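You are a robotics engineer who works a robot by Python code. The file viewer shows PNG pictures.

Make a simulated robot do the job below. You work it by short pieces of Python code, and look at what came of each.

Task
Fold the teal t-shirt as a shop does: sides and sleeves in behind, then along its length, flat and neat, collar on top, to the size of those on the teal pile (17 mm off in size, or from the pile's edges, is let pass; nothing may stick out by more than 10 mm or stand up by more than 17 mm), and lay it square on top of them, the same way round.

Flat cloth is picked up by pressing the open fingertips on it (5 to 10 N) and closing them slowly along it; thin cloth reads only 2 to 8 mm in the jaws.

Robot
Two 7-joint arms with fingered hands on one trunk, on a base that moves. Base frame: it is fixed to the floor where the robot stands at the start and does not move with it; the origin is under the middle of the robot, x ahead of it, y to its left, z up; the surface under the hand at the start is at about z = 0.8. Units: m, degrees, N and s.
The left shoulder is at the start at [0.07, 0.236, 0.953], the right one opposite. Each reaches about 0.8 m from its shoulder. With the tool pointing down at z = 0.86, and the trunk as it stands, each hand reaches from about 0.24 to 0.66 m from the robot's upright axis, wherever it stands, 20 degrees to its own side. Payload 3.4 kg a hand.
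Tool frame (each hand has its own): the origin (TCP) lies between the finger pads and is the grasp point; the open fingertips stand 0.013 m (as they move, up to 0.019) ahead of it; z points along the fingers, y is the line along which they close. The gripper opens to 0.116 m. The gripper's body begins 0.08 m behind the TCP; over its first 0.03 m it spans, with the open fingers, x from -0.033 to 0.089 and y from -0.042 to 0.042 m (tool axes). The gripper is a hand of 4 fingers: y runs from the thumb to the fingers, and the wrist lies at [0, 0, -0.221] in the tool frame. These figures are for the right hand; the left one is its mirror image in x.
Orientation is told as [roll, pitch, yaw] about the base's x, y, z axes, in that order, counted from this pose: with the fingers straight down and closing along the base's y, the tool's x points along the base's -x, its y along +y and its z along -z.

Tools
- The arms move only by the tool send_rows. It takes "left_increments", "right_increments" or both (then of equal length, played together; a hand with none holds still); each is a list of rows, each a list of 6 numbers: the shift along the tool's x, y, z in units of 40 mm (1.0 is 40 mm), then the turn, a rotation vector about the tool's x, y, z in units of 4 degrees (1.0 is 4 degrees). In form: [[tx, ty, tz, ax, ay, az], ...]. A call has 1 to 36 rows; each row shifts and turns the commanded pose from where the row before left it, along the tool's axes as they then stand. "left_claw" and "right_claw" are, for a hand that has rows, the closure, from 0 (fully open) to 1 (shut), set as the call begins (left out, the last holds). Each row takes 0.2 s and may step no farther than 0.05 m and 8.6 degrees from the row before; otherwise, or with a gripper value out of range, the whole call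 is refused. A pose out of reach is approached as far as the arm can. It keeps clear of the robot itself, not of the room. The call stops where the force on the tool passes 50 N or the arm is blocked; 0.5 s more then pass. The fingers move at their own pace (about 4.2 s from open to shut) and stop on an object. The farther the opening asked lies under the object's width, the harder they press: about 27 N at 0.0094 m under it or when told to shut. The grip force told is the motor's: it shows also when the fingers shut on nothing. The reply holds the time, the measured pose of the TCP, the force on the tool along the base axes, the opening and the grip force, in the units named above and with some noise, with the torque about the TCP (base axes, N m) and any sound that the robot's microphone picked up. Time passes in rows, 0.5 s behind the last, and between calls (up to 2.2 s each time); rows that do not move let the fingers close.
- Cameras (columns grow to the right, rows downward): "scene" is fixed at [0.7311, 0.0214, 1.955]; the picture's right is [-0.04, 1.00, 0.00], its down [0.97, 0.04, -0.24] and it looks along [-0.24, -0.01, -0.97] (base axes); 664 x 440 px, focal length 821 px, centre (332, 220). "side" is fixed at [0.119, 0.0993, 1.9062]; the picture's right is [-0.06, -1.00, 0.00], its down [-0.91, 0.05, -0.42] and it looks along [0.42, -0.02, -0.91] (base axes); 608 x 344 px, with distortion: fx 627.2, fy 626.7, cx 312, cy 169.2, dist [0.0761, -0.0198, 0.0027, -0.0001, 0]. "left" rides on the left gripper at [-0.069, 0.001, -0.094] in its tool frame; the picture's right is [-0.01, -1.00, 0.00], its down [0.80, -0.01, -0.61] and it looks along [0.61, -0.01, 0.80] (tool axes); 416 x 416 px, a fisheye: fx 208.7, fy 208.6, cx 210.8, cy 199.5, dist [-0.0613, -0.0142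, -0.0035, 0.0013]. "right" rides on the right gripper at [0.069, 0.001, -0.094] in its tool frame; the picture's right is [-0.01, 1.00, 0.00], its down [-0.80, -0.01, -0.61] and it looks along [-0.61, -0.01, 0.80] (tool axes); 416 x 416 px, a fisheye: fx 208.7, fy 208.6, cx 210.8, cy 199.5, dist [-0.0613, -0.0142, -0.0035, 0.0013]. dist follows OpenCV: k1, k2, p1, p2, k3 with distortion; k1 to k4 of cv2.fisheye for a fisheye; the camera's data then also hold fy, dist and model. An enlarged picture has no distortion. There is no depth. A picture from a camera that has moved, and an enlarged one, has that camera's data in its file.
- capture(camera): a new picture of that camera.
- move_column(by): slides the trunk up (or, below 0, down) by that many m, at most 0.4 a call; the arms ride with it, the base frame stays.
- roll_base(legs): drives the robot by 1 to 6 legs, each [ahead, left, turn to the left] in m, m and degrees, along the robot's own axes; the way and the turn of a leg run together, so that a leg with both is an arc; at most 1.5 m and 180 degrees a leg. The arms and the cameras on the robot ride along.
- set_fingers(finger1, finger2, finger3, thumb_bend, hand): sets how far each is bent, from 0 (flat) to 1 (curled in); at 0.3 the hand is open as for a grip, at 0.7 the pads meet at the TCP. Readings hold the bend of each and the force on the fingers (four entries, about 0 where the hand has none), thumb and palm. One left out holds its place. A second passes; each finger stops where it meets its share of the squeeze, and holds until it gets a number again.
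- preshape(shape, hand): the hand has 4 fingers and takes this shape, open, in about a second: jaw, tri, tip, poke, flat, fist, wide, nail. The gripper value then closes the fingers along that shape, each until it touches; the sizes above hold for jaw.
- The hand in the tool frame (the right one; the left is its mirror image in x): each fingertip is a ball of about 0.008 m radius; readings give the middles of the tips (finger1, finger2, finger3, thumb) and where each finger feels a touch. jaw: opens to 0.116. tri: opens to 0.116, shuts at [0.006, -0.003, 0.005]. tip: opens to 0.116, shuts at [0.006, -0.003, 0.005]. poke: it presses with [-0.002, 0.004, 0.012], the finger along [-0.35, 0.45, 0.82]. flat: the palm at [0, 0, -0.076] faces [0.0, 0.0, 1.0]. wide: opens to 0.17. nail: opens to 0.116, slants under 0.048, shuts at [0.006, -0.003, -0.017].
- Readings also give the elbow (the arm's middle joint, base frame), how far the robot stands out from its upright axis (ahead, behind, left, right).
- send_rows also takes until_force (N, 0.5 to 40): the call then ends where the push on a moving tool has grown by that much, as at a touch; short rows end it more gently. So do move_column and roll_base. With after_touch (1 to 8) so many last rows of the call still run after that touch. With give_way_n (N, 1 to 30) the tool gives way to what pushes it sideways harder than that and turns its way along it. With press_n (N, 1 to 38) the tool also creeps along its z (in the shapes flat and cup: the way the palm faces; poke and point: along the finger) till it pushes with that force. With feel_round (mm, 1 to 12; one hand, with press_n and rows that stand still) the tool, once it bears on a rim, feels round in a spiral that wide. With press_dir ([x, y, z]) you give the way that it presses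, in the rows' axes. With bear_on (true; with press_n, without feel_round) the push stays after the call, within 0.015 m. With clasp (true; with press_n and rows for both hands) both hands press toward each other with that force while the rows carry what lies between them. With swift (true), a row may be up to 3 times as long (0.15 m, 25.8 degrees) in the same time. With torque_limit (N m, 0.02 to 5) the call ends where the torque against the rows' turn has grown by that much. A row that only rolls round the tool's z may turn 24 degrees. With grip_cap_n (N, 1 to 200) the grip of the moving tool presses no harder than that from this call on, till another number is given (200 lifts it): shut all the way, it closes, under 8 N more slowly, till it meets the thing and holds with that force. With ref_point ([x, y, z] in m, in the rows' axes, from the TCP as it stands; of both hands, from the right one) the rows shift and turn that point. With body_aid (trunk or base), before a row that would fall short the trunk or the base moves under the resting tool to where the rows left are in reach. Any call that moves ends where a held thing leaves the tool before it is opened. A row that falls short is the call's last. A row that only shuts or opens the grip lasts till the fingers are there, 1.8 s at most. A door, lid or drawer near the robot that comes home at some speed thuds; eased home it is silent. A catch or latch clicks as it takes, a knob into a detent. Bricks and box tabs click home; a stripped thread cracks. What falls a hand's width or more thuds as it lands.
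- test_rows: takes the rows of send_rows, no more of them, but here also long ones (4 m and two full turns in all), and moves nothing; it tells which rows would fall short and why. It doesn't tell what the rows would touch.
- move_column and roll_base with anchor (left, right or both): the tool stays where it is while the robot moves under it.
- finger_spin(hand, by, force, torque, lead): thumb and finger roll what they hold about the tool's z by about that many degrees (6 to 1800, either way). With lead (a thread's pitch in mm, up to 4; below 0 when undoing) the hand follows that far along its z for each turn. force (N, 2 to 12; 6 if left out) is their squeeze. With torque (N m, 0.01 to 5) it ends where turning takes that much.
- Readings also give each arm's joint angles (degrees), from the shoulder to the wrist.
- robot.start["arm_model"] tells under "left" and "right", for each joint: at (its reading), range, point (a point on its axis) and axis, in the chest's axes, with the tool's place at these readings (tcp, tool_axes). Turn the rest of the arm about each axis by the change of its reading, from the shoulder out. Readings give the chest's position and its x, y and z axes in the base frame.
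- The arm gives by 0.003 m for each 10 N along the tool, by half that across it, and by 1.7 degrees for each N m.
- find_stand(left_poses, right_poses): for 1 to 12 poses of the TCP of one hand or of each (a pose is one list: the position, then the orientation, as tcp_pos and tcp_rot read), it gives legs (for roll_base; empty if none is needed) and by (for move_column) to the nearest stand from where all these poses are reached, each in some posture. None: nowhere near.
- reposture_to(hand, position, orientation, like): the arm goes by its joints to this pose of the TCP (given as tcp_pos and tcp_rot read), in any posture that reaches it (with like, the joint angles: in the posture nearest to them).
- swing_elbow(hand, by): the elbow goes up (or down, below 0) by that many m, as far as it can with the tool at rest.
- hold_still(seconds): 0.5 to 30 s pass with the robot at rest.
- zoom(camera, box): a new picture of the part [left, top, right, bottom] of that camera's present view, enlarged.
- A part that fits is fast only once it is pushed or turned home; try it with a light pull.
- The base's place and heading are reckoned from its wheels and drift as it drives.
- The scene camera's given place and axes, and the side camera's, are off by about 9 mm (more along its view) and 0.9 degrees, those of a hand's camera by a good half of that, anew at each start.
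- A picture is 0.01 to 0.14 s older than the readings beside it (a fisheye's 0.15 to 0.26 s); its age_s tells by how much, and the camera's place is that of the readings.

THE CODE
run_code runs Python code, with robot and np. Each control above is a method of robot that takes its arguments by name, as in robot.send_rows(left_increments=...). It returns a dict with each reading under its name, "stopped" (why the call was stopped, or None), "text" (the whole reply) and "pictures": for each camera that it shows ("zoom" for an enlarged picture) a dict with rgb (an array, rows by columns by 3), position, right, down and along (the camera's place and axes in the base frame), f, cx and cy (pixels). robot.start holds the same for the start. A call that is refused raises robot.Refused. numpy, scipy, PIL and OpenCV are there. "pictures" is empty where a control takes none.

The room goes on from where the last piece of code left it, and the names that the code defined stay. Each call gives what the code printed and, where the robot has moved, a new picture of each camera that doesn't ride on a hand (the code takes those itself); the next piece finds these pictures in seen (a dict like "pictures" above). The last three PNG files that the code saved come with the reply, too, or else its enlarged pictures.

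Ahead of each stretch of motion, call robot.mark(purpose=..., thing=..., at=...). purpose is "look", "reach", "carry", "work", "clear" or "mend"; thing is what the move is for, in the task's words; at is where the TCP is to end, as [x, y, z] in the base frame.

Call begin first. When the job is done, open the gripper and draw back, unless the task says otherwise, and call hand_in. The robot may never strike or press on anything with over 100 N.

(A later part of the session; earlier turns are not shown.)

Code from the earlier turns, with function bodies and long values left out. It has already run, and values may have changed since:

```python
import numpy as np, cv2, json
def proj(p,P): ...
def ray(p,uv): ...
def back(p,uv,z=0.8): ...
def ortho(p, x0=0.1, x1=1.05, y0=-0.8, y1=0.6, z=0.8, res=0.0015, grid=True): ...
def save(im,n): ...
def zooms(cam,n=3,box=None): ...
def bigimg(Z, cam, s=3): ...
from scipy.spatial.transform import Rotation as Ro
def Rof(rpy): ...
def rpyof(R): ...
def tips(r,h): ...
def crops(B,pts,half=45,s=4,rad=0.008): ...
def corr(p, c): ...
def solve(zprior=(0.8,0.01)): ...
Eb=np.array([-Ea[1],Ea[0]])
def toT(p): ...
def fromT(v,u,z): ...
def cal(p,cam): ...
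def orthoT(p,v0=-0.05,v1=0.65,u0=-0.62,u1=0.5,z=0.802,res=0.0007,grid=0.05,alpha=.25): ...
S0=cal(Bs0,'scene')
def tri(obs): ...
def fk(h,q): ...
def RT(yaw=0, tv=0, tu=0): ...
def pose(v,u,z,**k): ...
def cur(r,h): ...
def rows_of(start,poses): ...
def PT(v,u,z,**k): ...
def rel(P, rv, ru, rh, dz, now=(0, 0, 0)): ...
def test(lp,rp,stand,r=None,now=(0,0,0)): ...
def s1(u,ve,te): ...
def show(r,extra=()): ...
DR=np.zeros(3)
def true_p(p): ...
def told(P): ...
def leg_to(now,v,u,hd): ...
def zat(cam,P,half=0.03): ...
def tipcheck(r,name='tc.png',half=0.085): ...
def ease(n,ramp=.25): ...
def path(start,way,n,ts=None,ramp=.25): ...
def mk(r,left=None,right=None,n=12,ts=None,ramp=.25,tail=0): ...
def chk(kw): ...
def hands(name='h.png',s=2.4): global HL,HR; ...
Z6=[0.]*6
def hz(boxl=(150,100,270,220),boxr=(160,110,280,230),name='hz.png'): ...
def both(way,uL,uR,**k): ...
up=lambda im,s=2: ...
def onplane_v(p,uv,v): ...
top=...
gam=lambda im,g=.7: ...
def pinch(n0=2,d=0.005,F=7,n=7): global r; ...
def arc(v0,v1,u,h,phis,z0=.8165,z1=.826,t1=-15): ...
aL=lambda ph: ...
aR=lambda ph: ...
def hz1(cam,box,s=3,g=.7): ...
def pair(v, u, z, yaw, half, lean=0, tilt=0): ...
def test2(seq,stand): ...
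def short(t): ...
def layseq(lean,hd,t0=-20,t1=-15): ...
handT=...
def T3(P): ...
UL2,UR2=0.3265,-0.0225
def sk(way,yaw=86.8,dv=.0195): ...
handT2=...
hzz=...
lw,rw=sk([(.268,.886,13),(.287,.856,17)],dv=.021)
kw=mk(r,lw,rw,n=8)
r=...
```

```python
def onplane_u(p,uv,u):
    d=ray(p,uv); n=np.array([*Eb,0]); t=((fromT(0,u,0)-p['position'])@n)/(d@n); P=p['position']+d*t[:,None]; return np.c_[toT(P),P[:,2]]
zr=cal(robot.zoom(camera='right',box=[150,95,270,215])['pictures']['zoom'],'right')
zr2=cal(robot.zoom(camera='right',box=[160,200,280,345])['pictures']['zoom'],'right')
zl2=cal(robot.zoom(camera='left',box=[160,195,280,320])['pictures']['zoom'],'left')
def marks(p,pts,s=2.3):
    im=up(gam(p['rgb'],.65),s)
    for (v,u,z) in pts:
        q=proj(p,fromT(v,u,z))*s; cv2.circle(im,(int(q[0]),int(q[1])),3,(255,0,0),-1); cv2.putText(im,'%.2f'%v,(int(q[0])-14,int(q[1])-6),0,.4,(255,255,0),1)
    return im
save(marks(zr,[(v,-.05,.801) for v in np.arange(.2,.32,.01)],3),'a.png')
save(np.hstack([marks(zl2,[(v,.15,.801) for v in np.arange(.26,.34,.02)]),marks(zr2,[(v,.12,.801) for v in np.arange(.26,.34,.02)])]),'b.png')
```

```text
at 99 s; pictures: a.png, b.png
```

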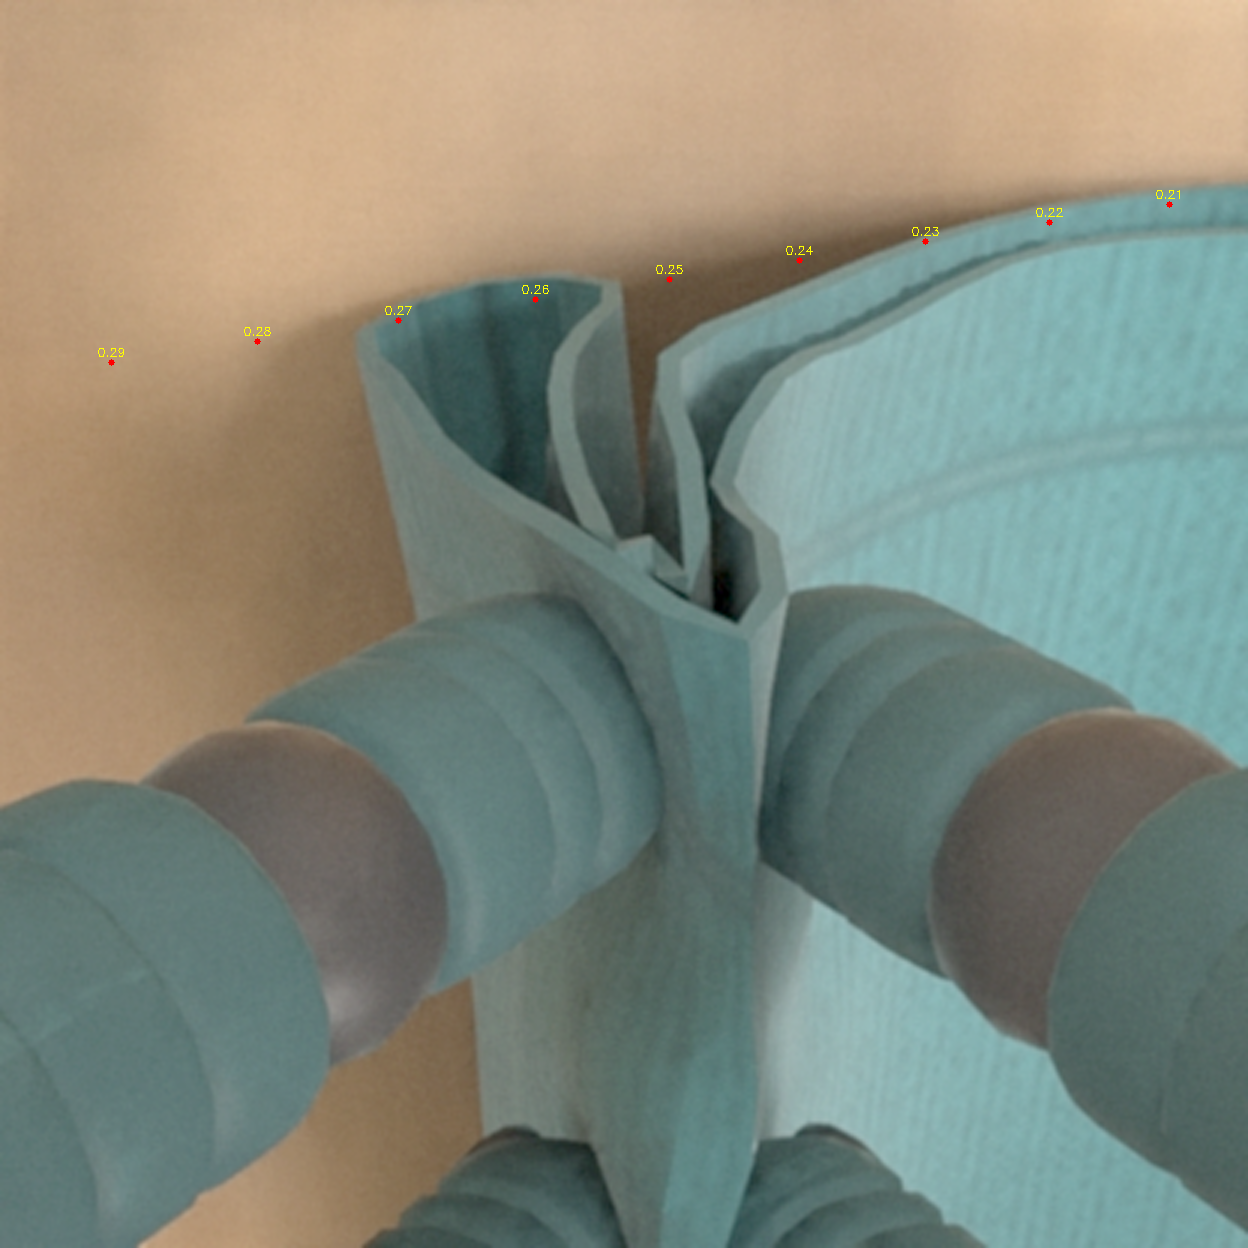

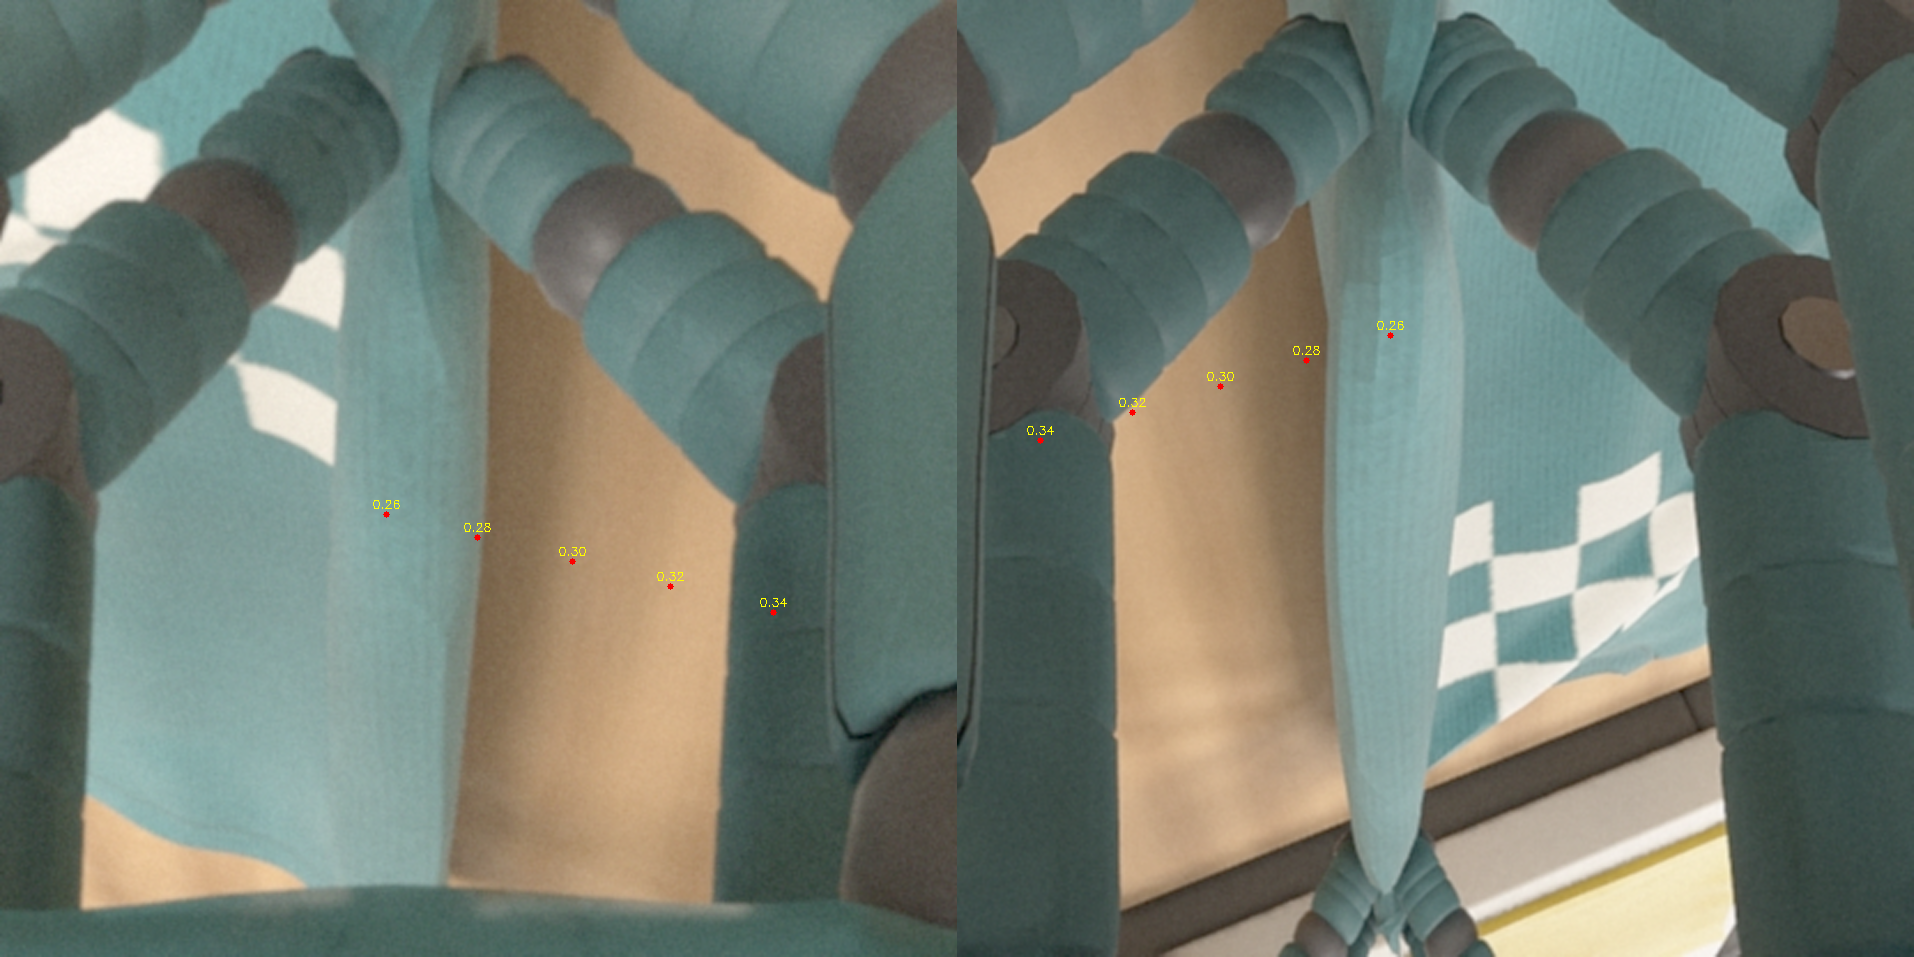

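```python
lw,rw=sk([(.298,.848,20),(.311,.841,23)],dv=.021)
kw=mk(r,lw,rw,n=6)
if chk(kw):
    r=show(robot.send_rows(**kw))
    zr=cal(robot.zoom(camera='right',box=[150,85,370,235])['pictures']['zoom'],'right')
    save(marks(zr,[(v,-.055,.801) for v in np.arange(.1,.33,.02)],3),'a.png')
    hzz((70,90,250,270),(140,90,280,230)); top(z=0.808)
```

```text
left_increments 6 max step 0.005753694207162087 deg 1.1904050438588092
right_increments 6 max step 0.005787217643875165 deg 1.2759872128967498
every row is in reach
t 100.6 stopped: None
  left T [0.3113 0.326 ] z 0.8405 rot [23.0, 1.1, 74.5] F [1.0, -0.8, -0.5] w 0.0 g 26.8
  right T [ 0.29   -0.0225] z 0.8408 rot [23.0, 1.3, 74.1] F [-1.2, -0.4, -0.2] w 0.0 g 27.5
at 101 s; pictures: scene, side, a.png, hz.png, top.png
```

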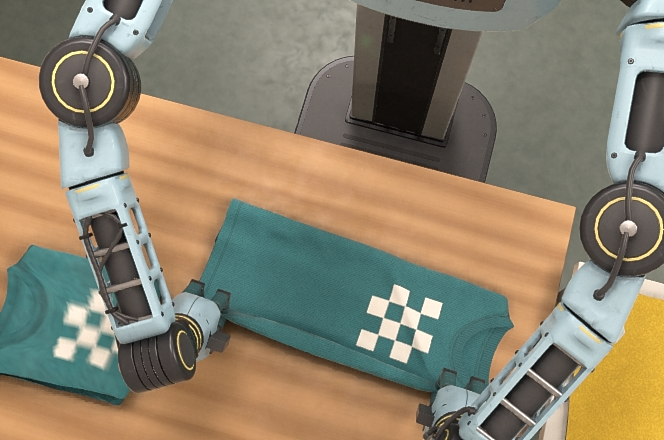

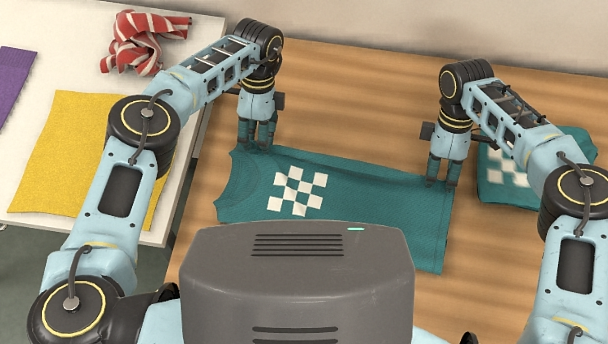

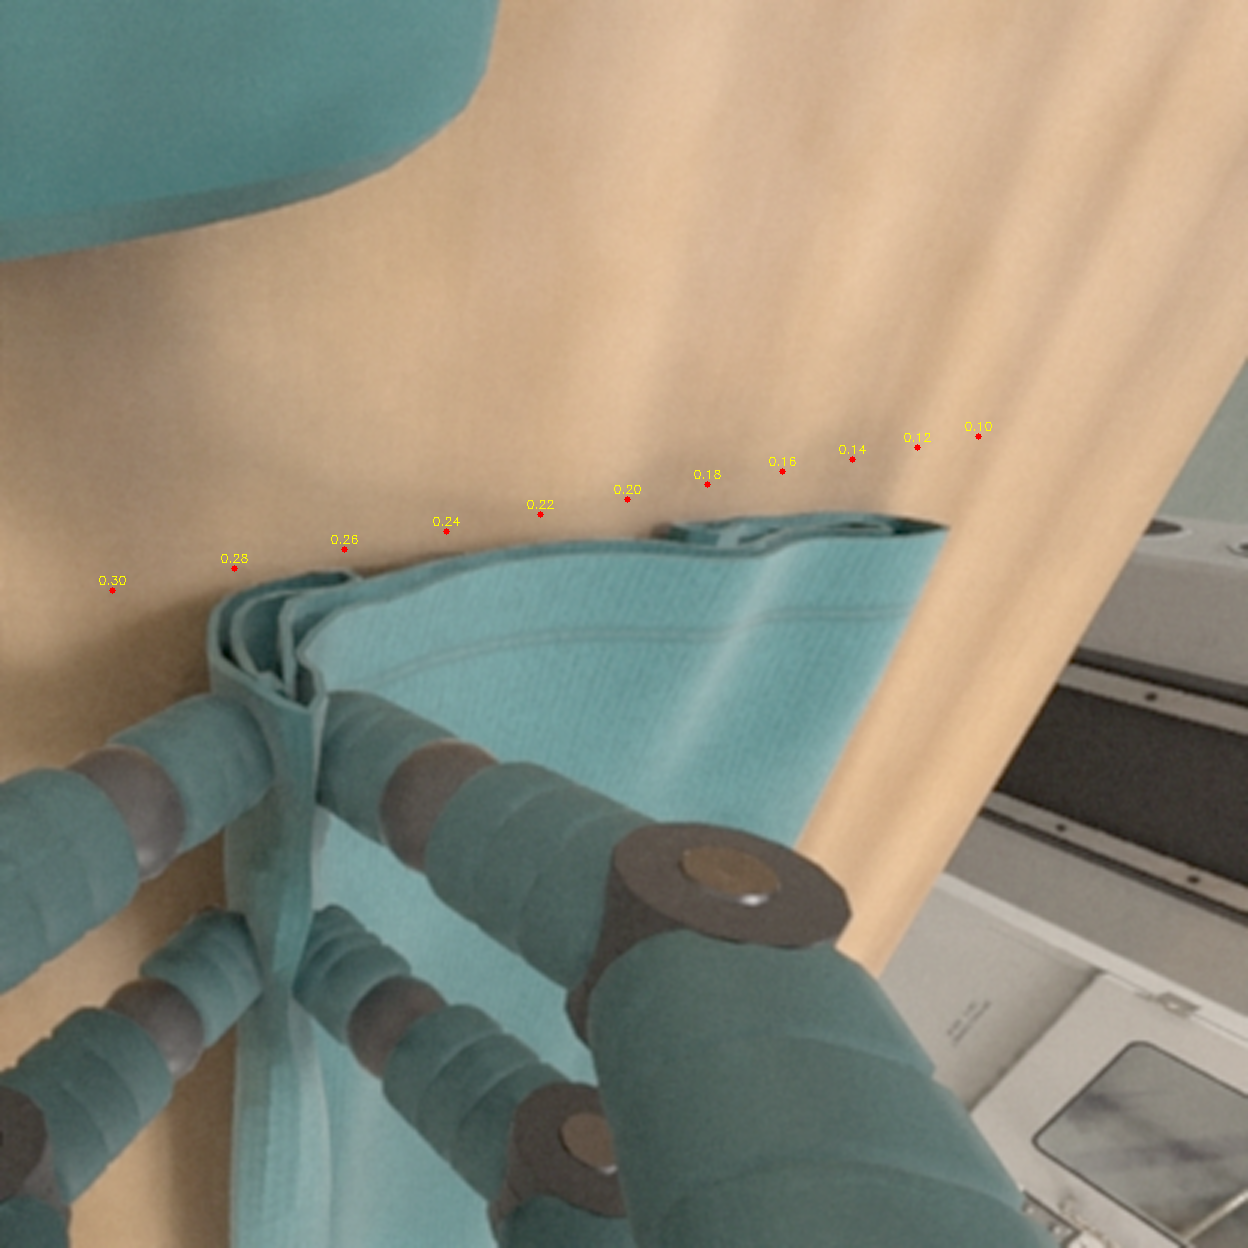

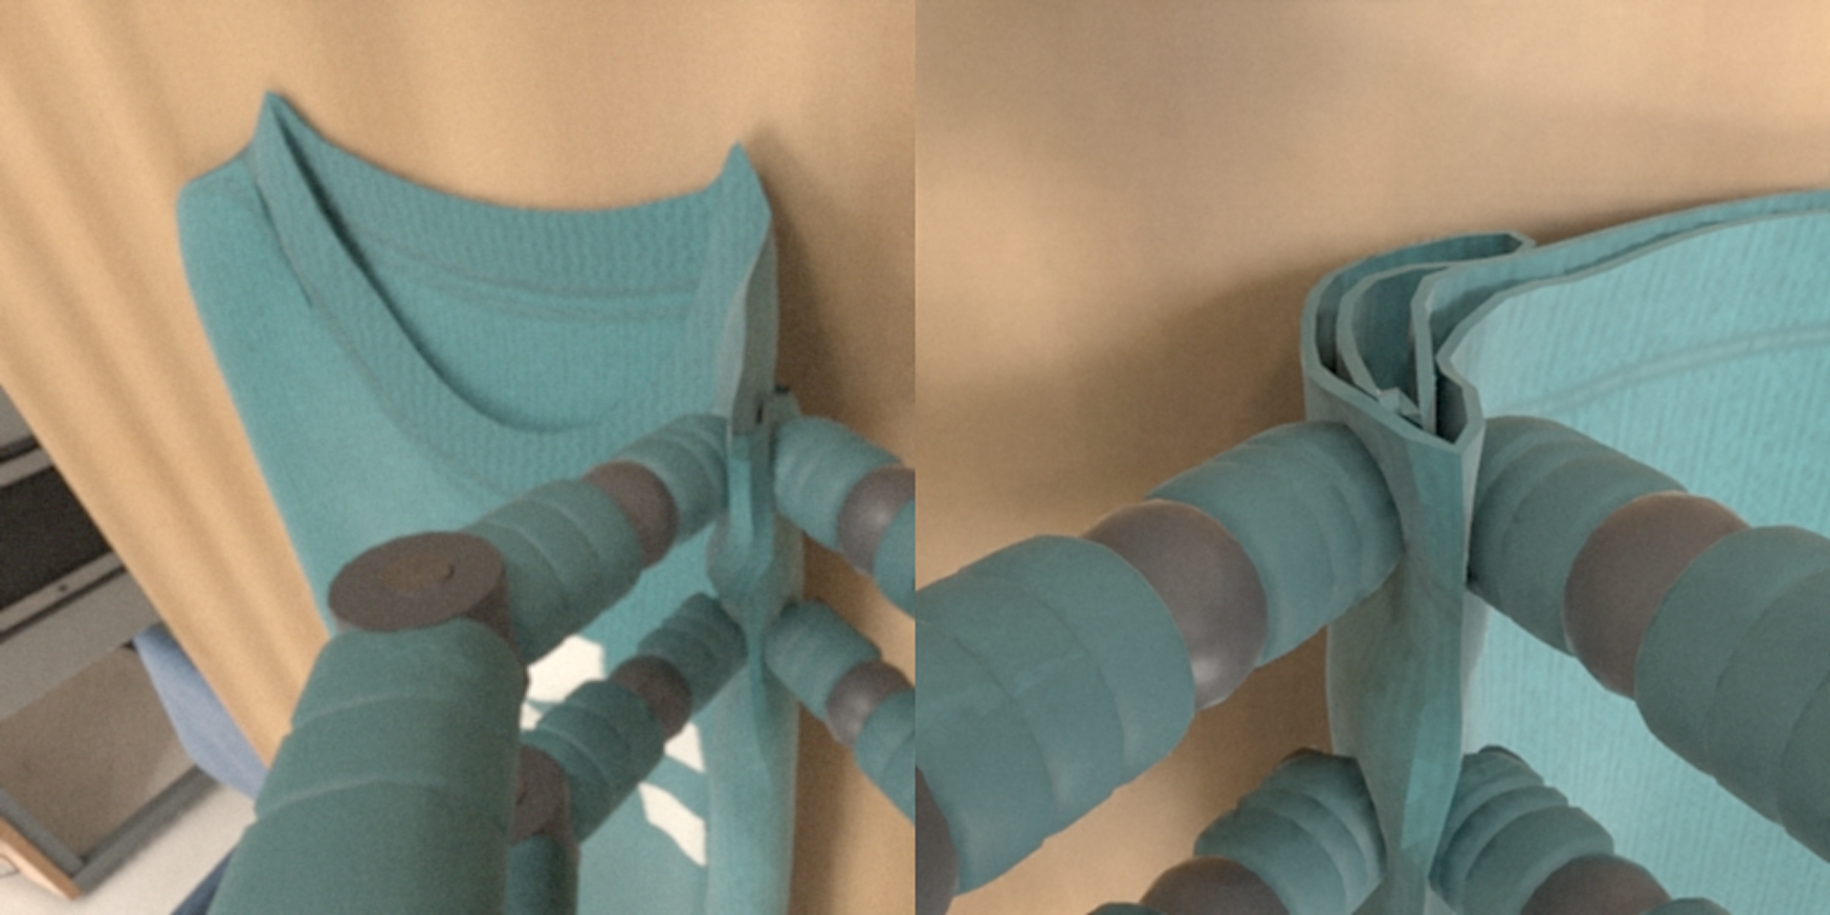

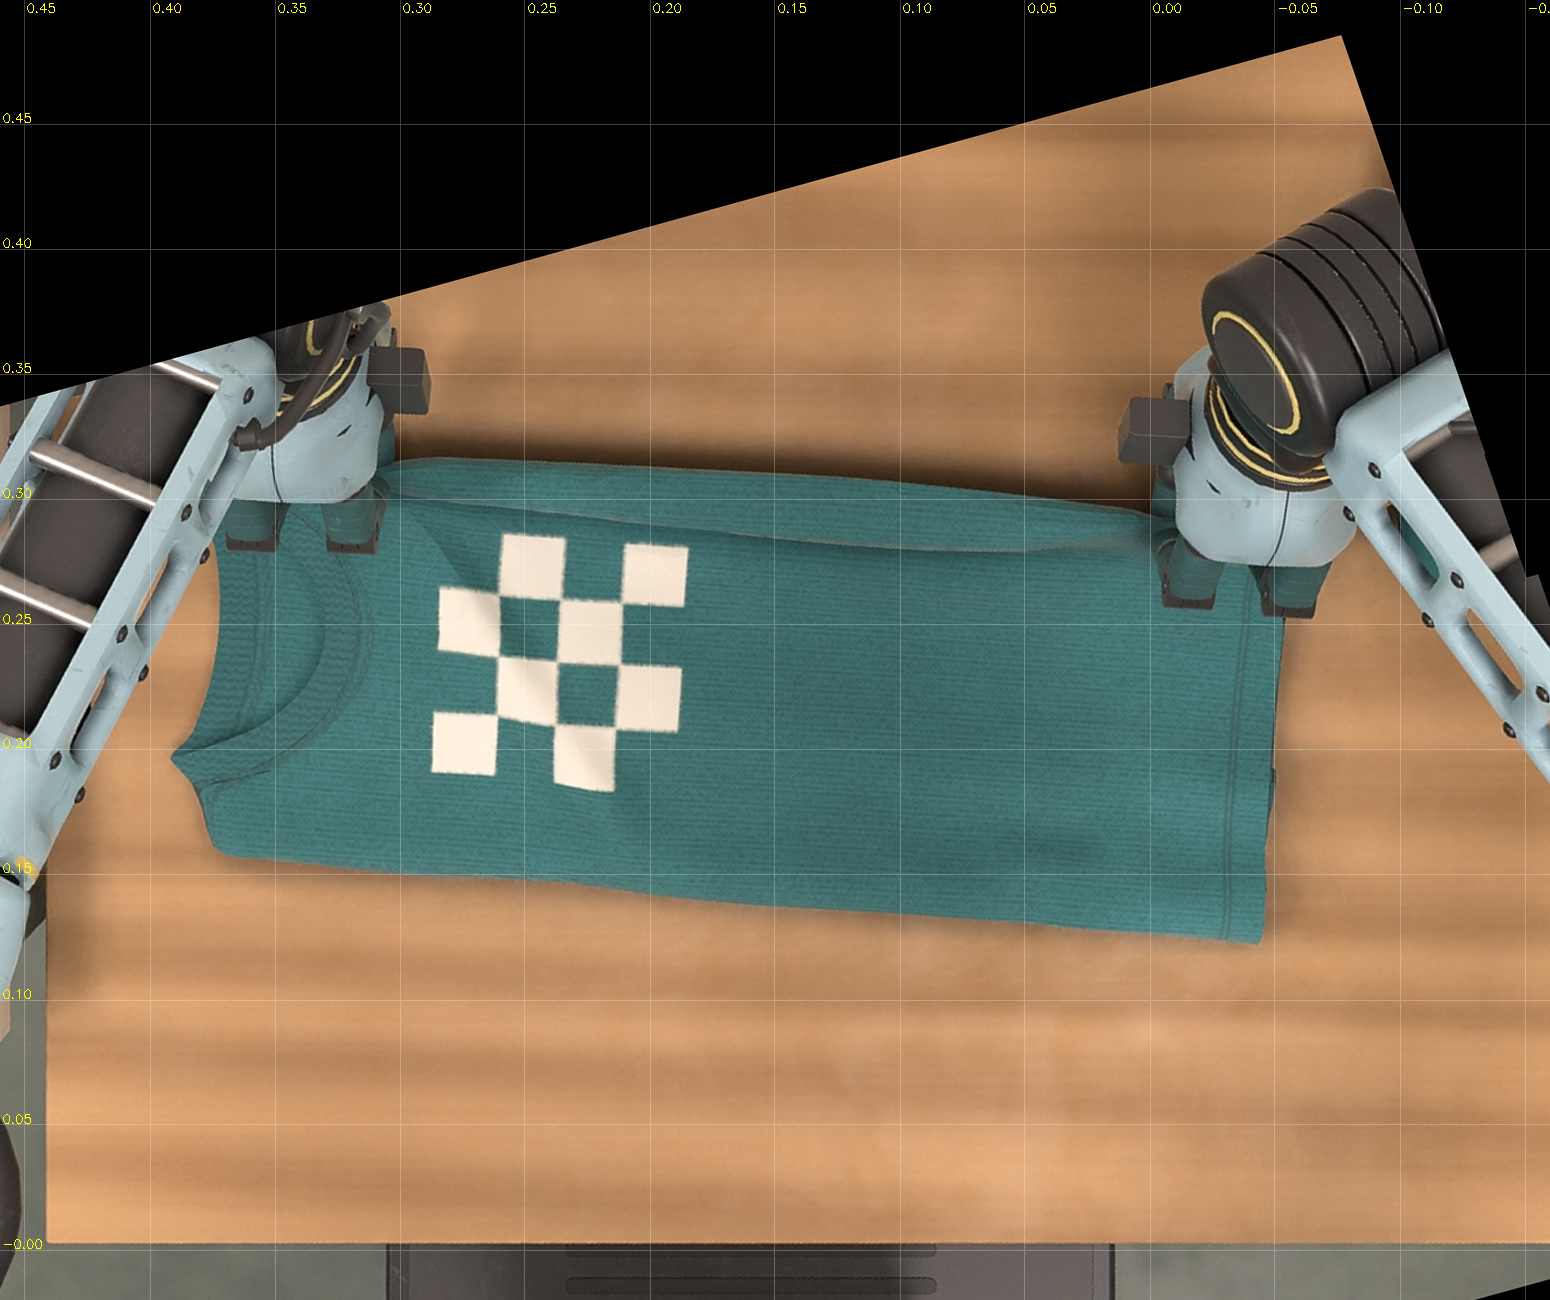

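```python
lw,rw=sk([(.317,.827,20)],dv=.022)
kw=mk(r,lw,rw,n=4)
if chk(kw):
    r=show(robot.send_rows(**kw))
    lw,rw=sk([(.322,.845,14),(.315,.875,6),(.295,.915,0)],dv=.022)
    kw=mk(r,lw,rw,n=9); kw={k:[Z6]*3+v for k,v in kw.items()}
    if chk(kw):
        robot.mark(purpose='clear',thing='teal t-shirt',at=[float(x) for x in lw[-1][0]])
        r=show(robot.send_rows(**kw,left_claw=.74,right_claw=.74))
    hzz((90,70,290,270),(140,70,340,270)); top(z=0.808)
    save(up(gam(robot.zoom(camera='side',box=[190,130,480,295])['pictures']['zoom']['rgb'],.85),2.5),'a.png')
```

```text
left_increments 4 max step 0.004643631785935124 deg 0.9622329902884605
right_increments 4 max step 0.004646887010087755 deg 0.9613409310084402
every row is in reach
t 102.9 stopped: None
  left T [0.3169 0.327 ] z 0.8278 rot [19.9, 1.1, 74.3] F [0.7, -0.9, -0.5] w 0.0 g 27.3
  right T [ 0.295  -0.0219] z 0.8278 rot [20.2, 0.9, 74.1] F [-2.1, 0.0, -0.2] w 0.0 g 27.0
left_increments 12 max step 0.013402192547438841 deg 3.9035585606983667
right_increments 12 max step 0.01339357344459609 deg 3.974225951431344
every row is in reach
t 107.2 stopped: None
  left T [0.2948 0.3266] z 0.9147 rot [0.1, 0.2, 73.7] F [0.4, -0.3, 0.5] w 0.03 g 0.0
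  right T [ 0.2722 -0.0218] z 0.9147 rot [-0.1, -0.1, 74.2] F [0.5, -0.1, -0.5] w 0.0311 g 0.0
at 107 s; pictures: scene, side, hz.png, top.png, a.png
```

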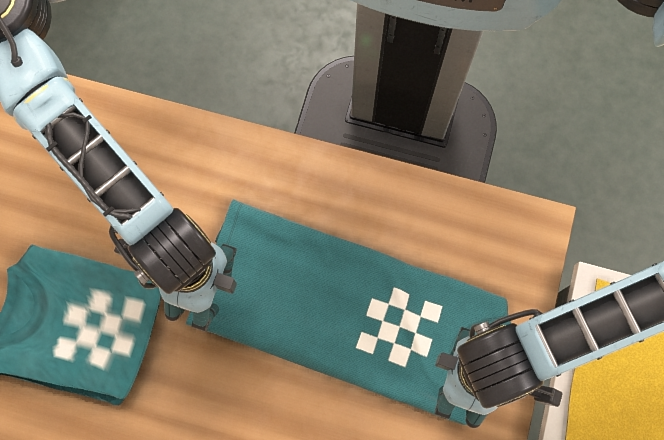

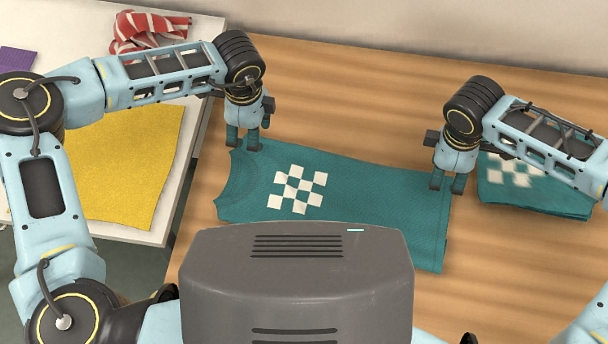

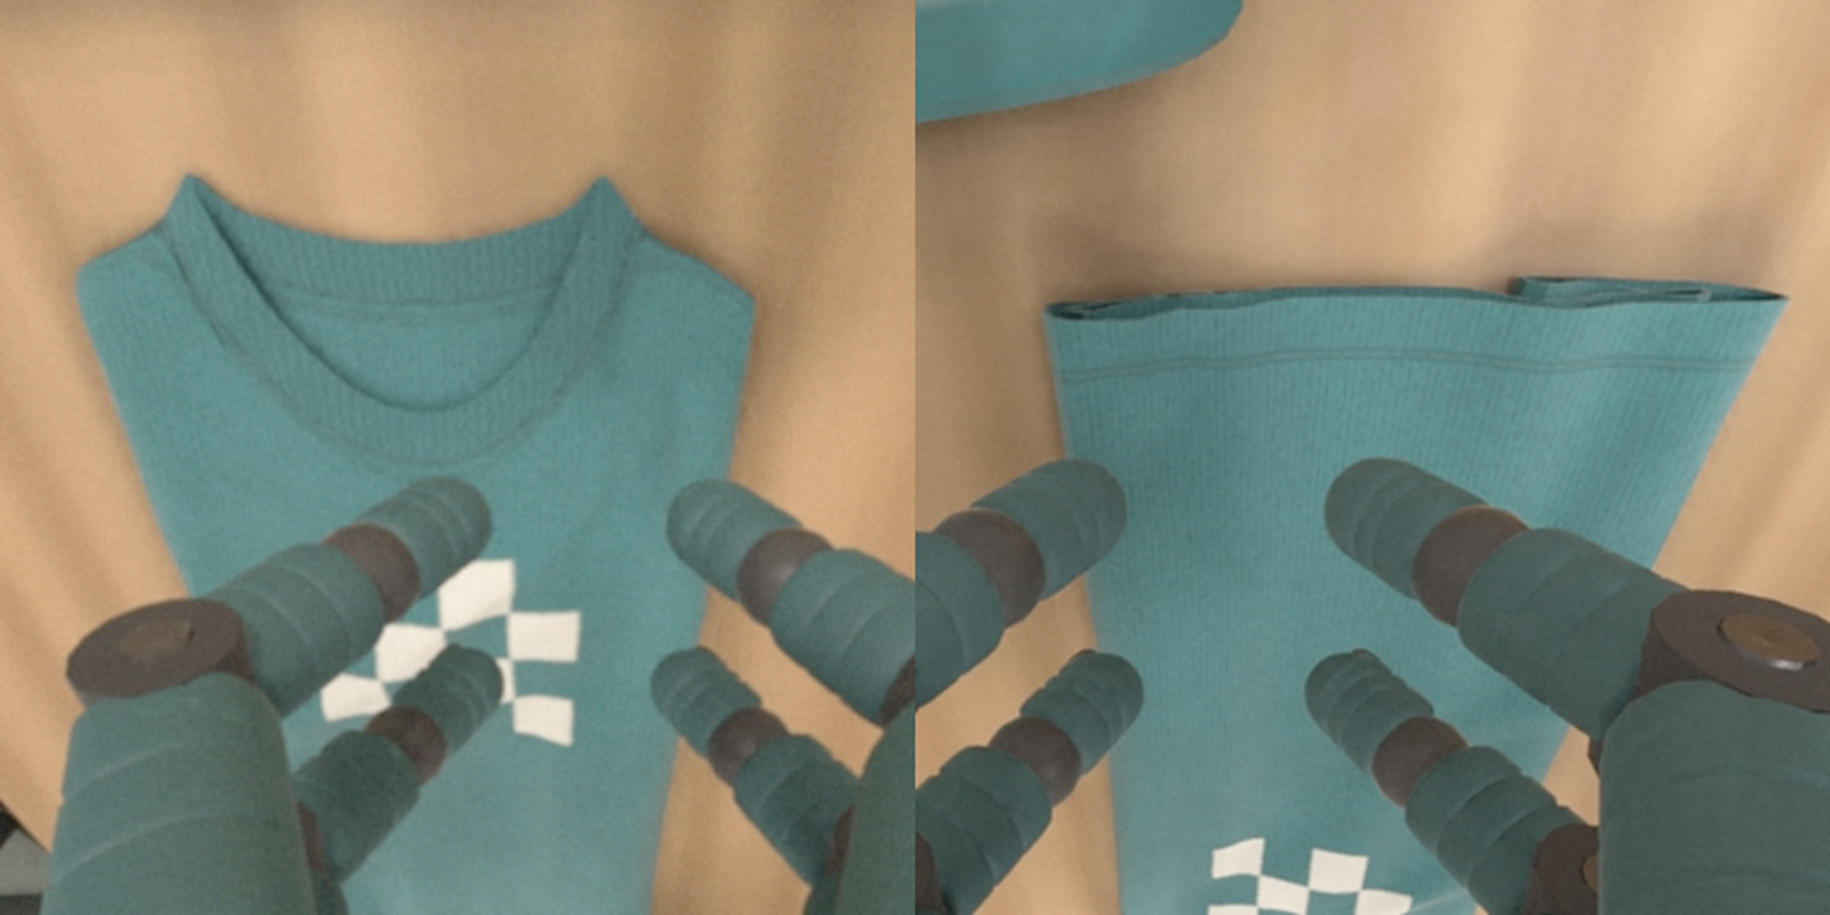

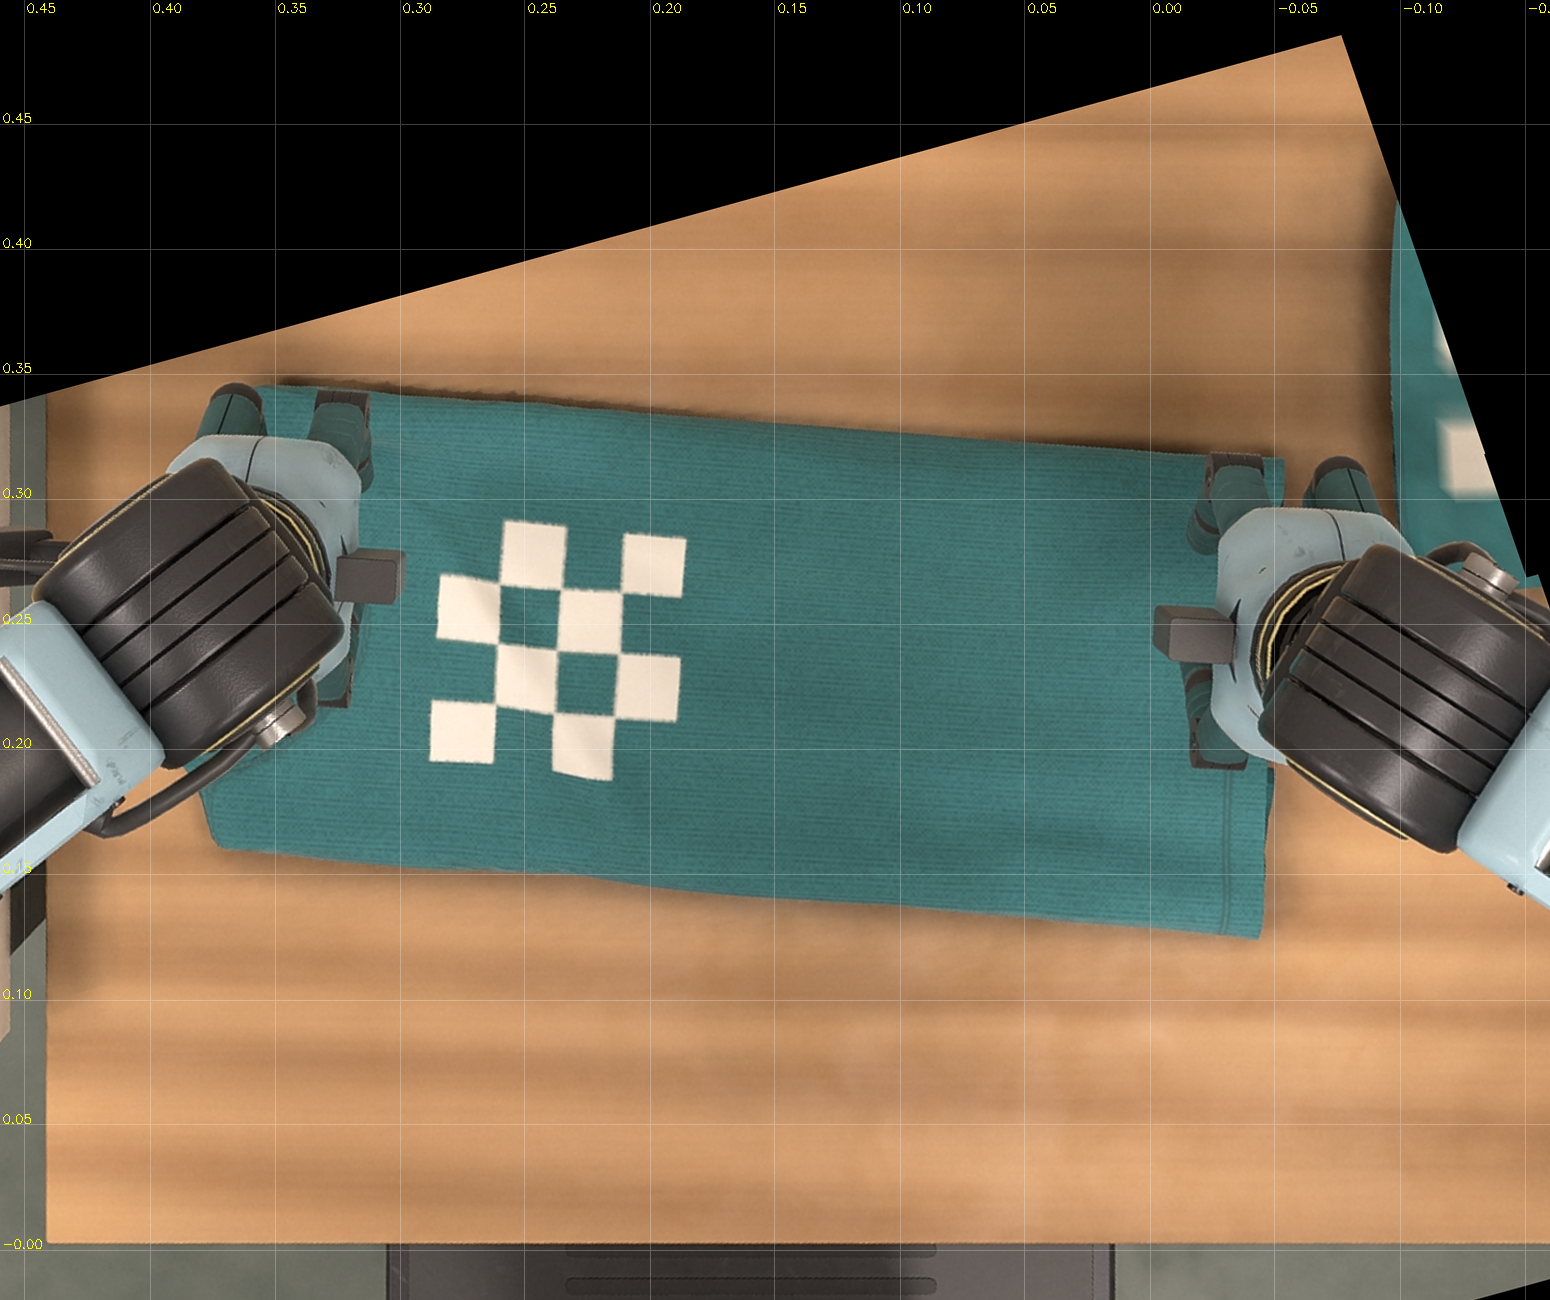

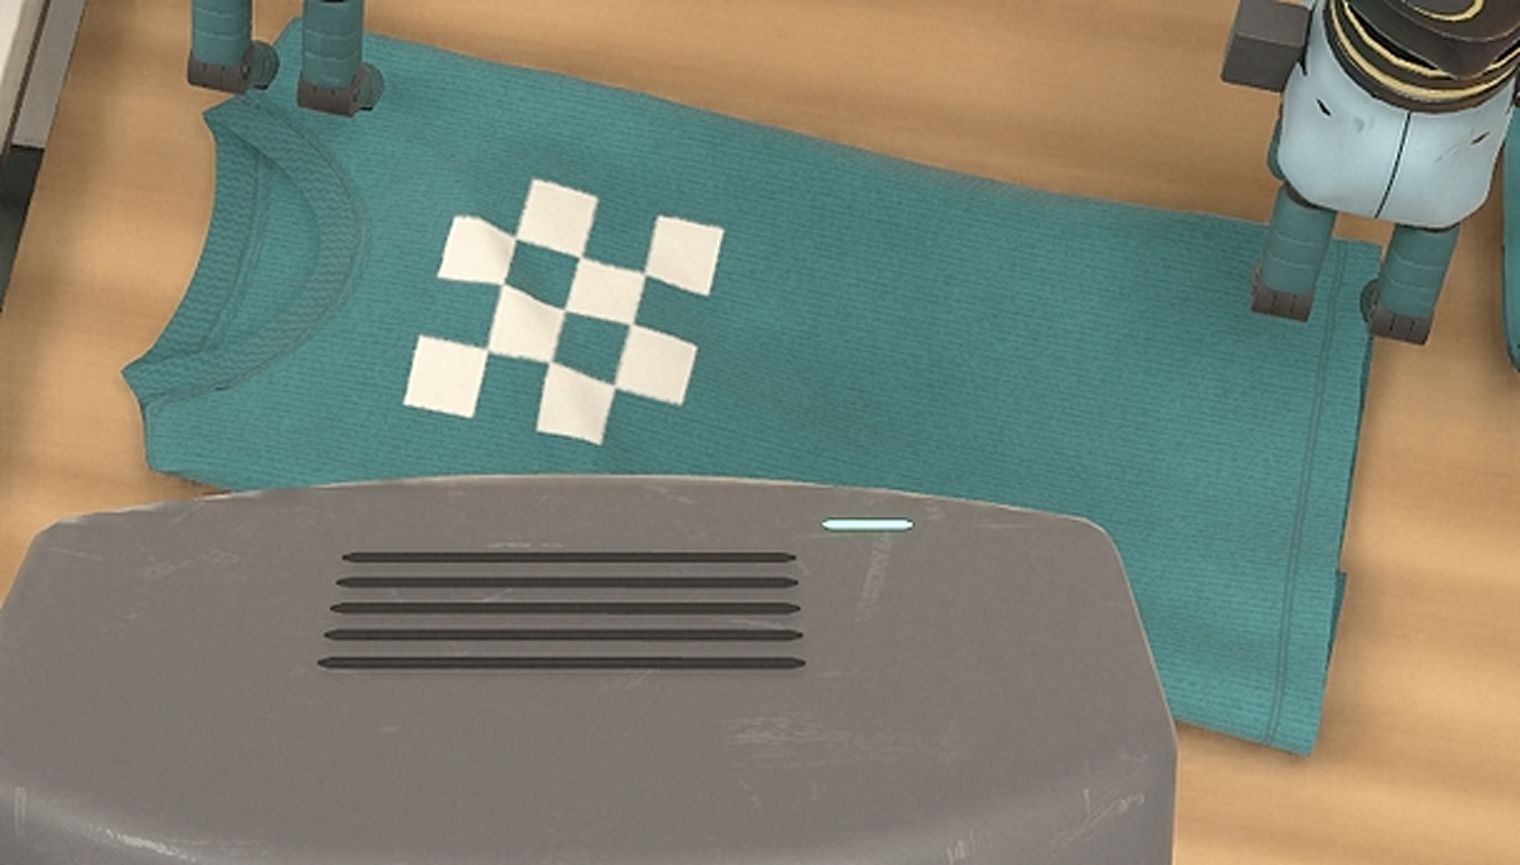

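```python
print('column foot',back(S0,[(1020,205),(880,198),(1160,210)],0.25))
MID=(0.2365,0.161); YM=175.5; HF=.065
for stand in [(-.135,-.05,30,0),(-.135,-.05,35,0),(-.135,-.05,42,0),(-.135,-.07,35,0),(-.135,-.02,30,0)]:
    hd=stand[2]; a=np.radians(hd); c=(stand[0]+.44*np.cos(a),stand[1]+.44*np.sin(a))
    seq=[pair(*c,.90,115+hd,.11),pair(*MID,.87,YM,HF),pair(*MID,.817,YM,HF),pair(*MID,.95,YM,HF),pair(*MID,1.07,YM,HF),pair(*c,1.08,90+hd,HF),pair(*c,1.08,hd+55,HF)]
    print(stand,short(test2(seq,stand)))
save(np.hstack([handT2('left',(.25,.33),hu=.08,hv=.115,z=.808),handT2('right',(.225,-.0),hu=.08,hv=.115,z=.806)]),'a.png')
```

```text
column foot [[-0.06035087  0.00103454  0.25      ]
 [-0.06128509 -0.1046892   0.25      ]
 [-0.0610498   0.10652122  0.25      ]]
(-0.135, -0.05, 30, 0) OK
(-0.135, -0.05, 35, 0) OK
(-0.135, -0.05, 42, 0) OK
(-0.135, -0.07, 35, 0) OK
(-0.135, -0.02, 30, 0) OK
at 107 s; pictures: scene, side, a.png
```

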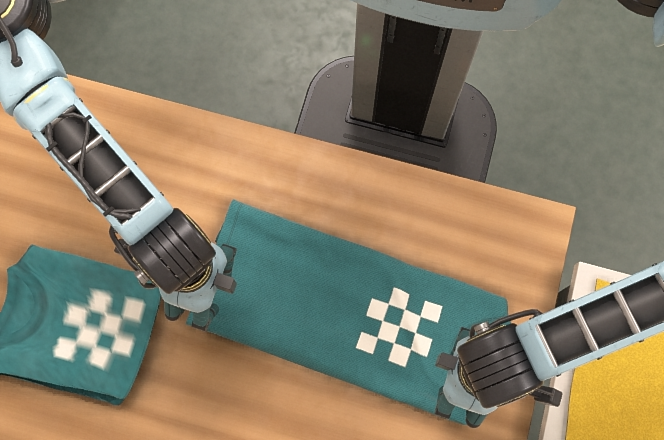

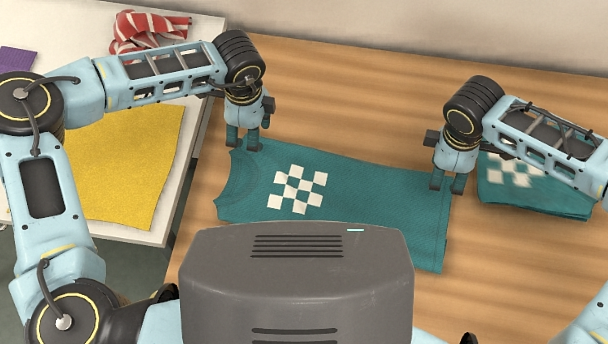

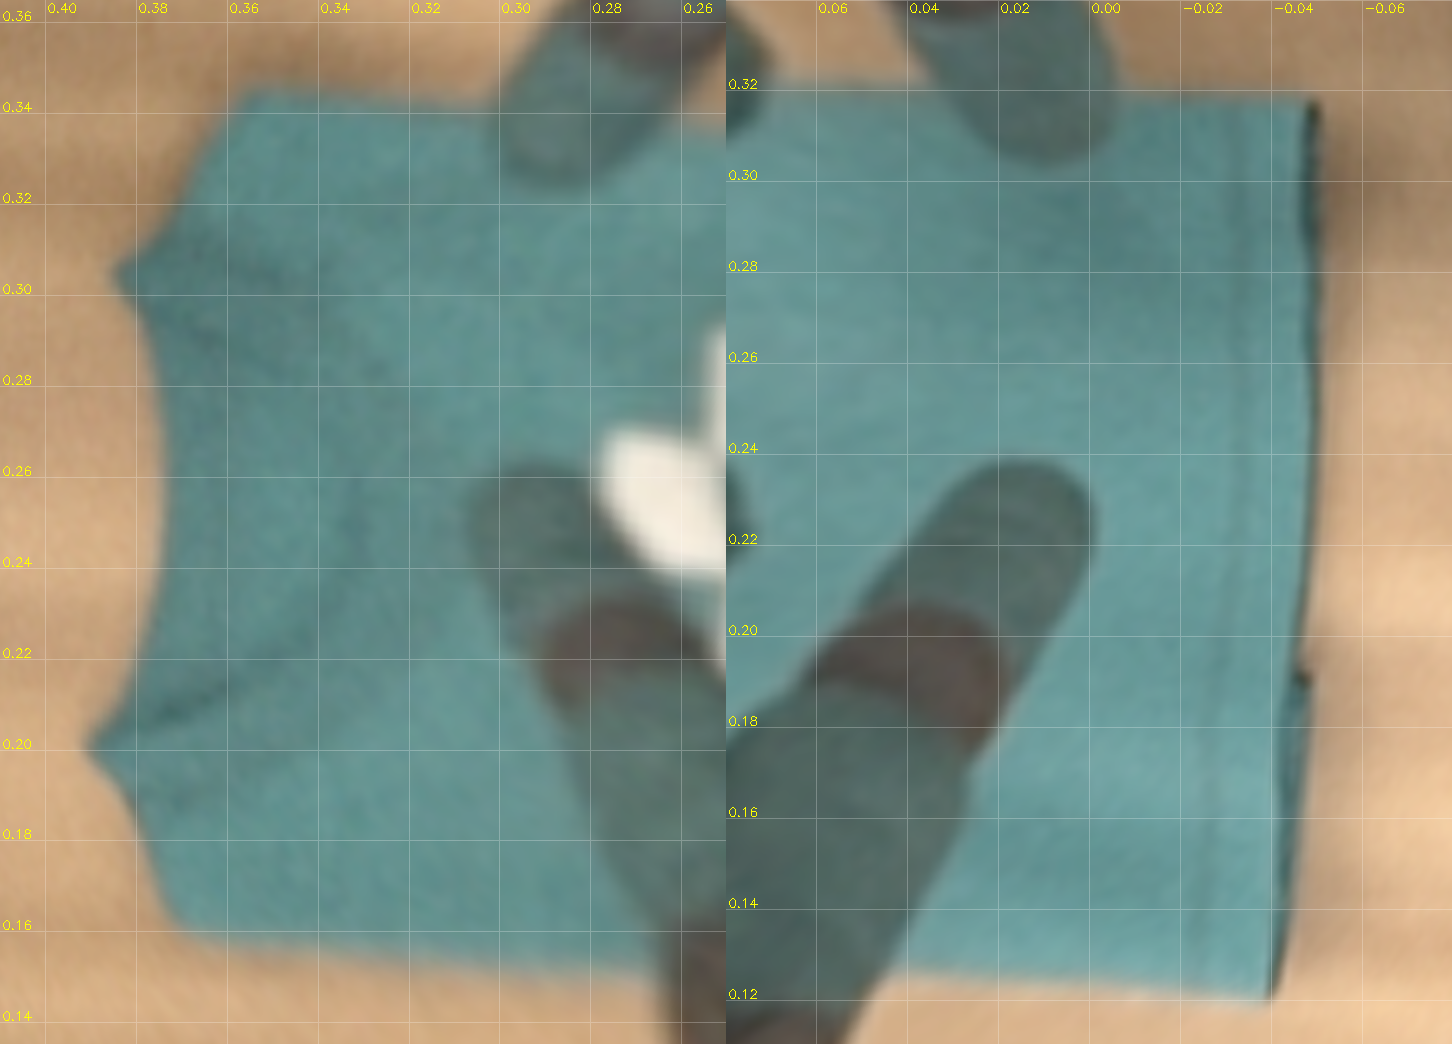

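```python
YW=85.9
kw=mk(r,[PT(.325,.324,.865,yaw=YW,tv=3),PT(.333,.323,.829,yaw=YW,tv=4)],[PT(.300,-.023,.865,yaw=YW,tv=3),PT(.3075,-.024,.829,yaw=YW,tv=4)],n=7)
if chk(kw):
    robot.mark(purpose='mend',thing='teal t-shirt',at=[float(x) for x in fromT(.333,.323,.817)])
    r=show(robot.send_rows(**kw),['fingertips'])
    save(np.hstack([handT('left',(.333,.335)),handT('right',(.3075,-.03))]),'a.png'); hz((130,90,300,260),(140,90,310,260))
```

```text
left_increments 7 max step 0.01704503355414304 deg 0.9436422615544726
right_increments 7 max step 0.016788877442725558 deg 1.0929286187621616
every row is in reach
t 109.1 stopped: None
  left T [0.3333 0.3234] z 0.8292 rot [3.8, 0.1, 73.1] F [0.2, -0.1, 1.0] w 0.03 g 0.1 ('fingertips', [[-0.0196, 0.0233, 0.0031], [0.019, 0.023, 0.0036], [0.0197, -0.0228, 0.0042], [-0.0189, -0.0228, 0.0051]])
  right T [ 0.3077 -0.0241] z 0.8289 rot [4.0, 0.4, 73.1] F [0.1, 0.4, 0.0] w 0.0311 g 0.0 ('fingertips', [[0.0184, 0.0236, 0.0038], [-0.0186, 0.0235, 0.0036], [-0.0188, -0.0233, 0.0037], [0.0193, -0.0227, 0.0036]])
at 109 s; pictures: scene, side, a.png, hz.png
```

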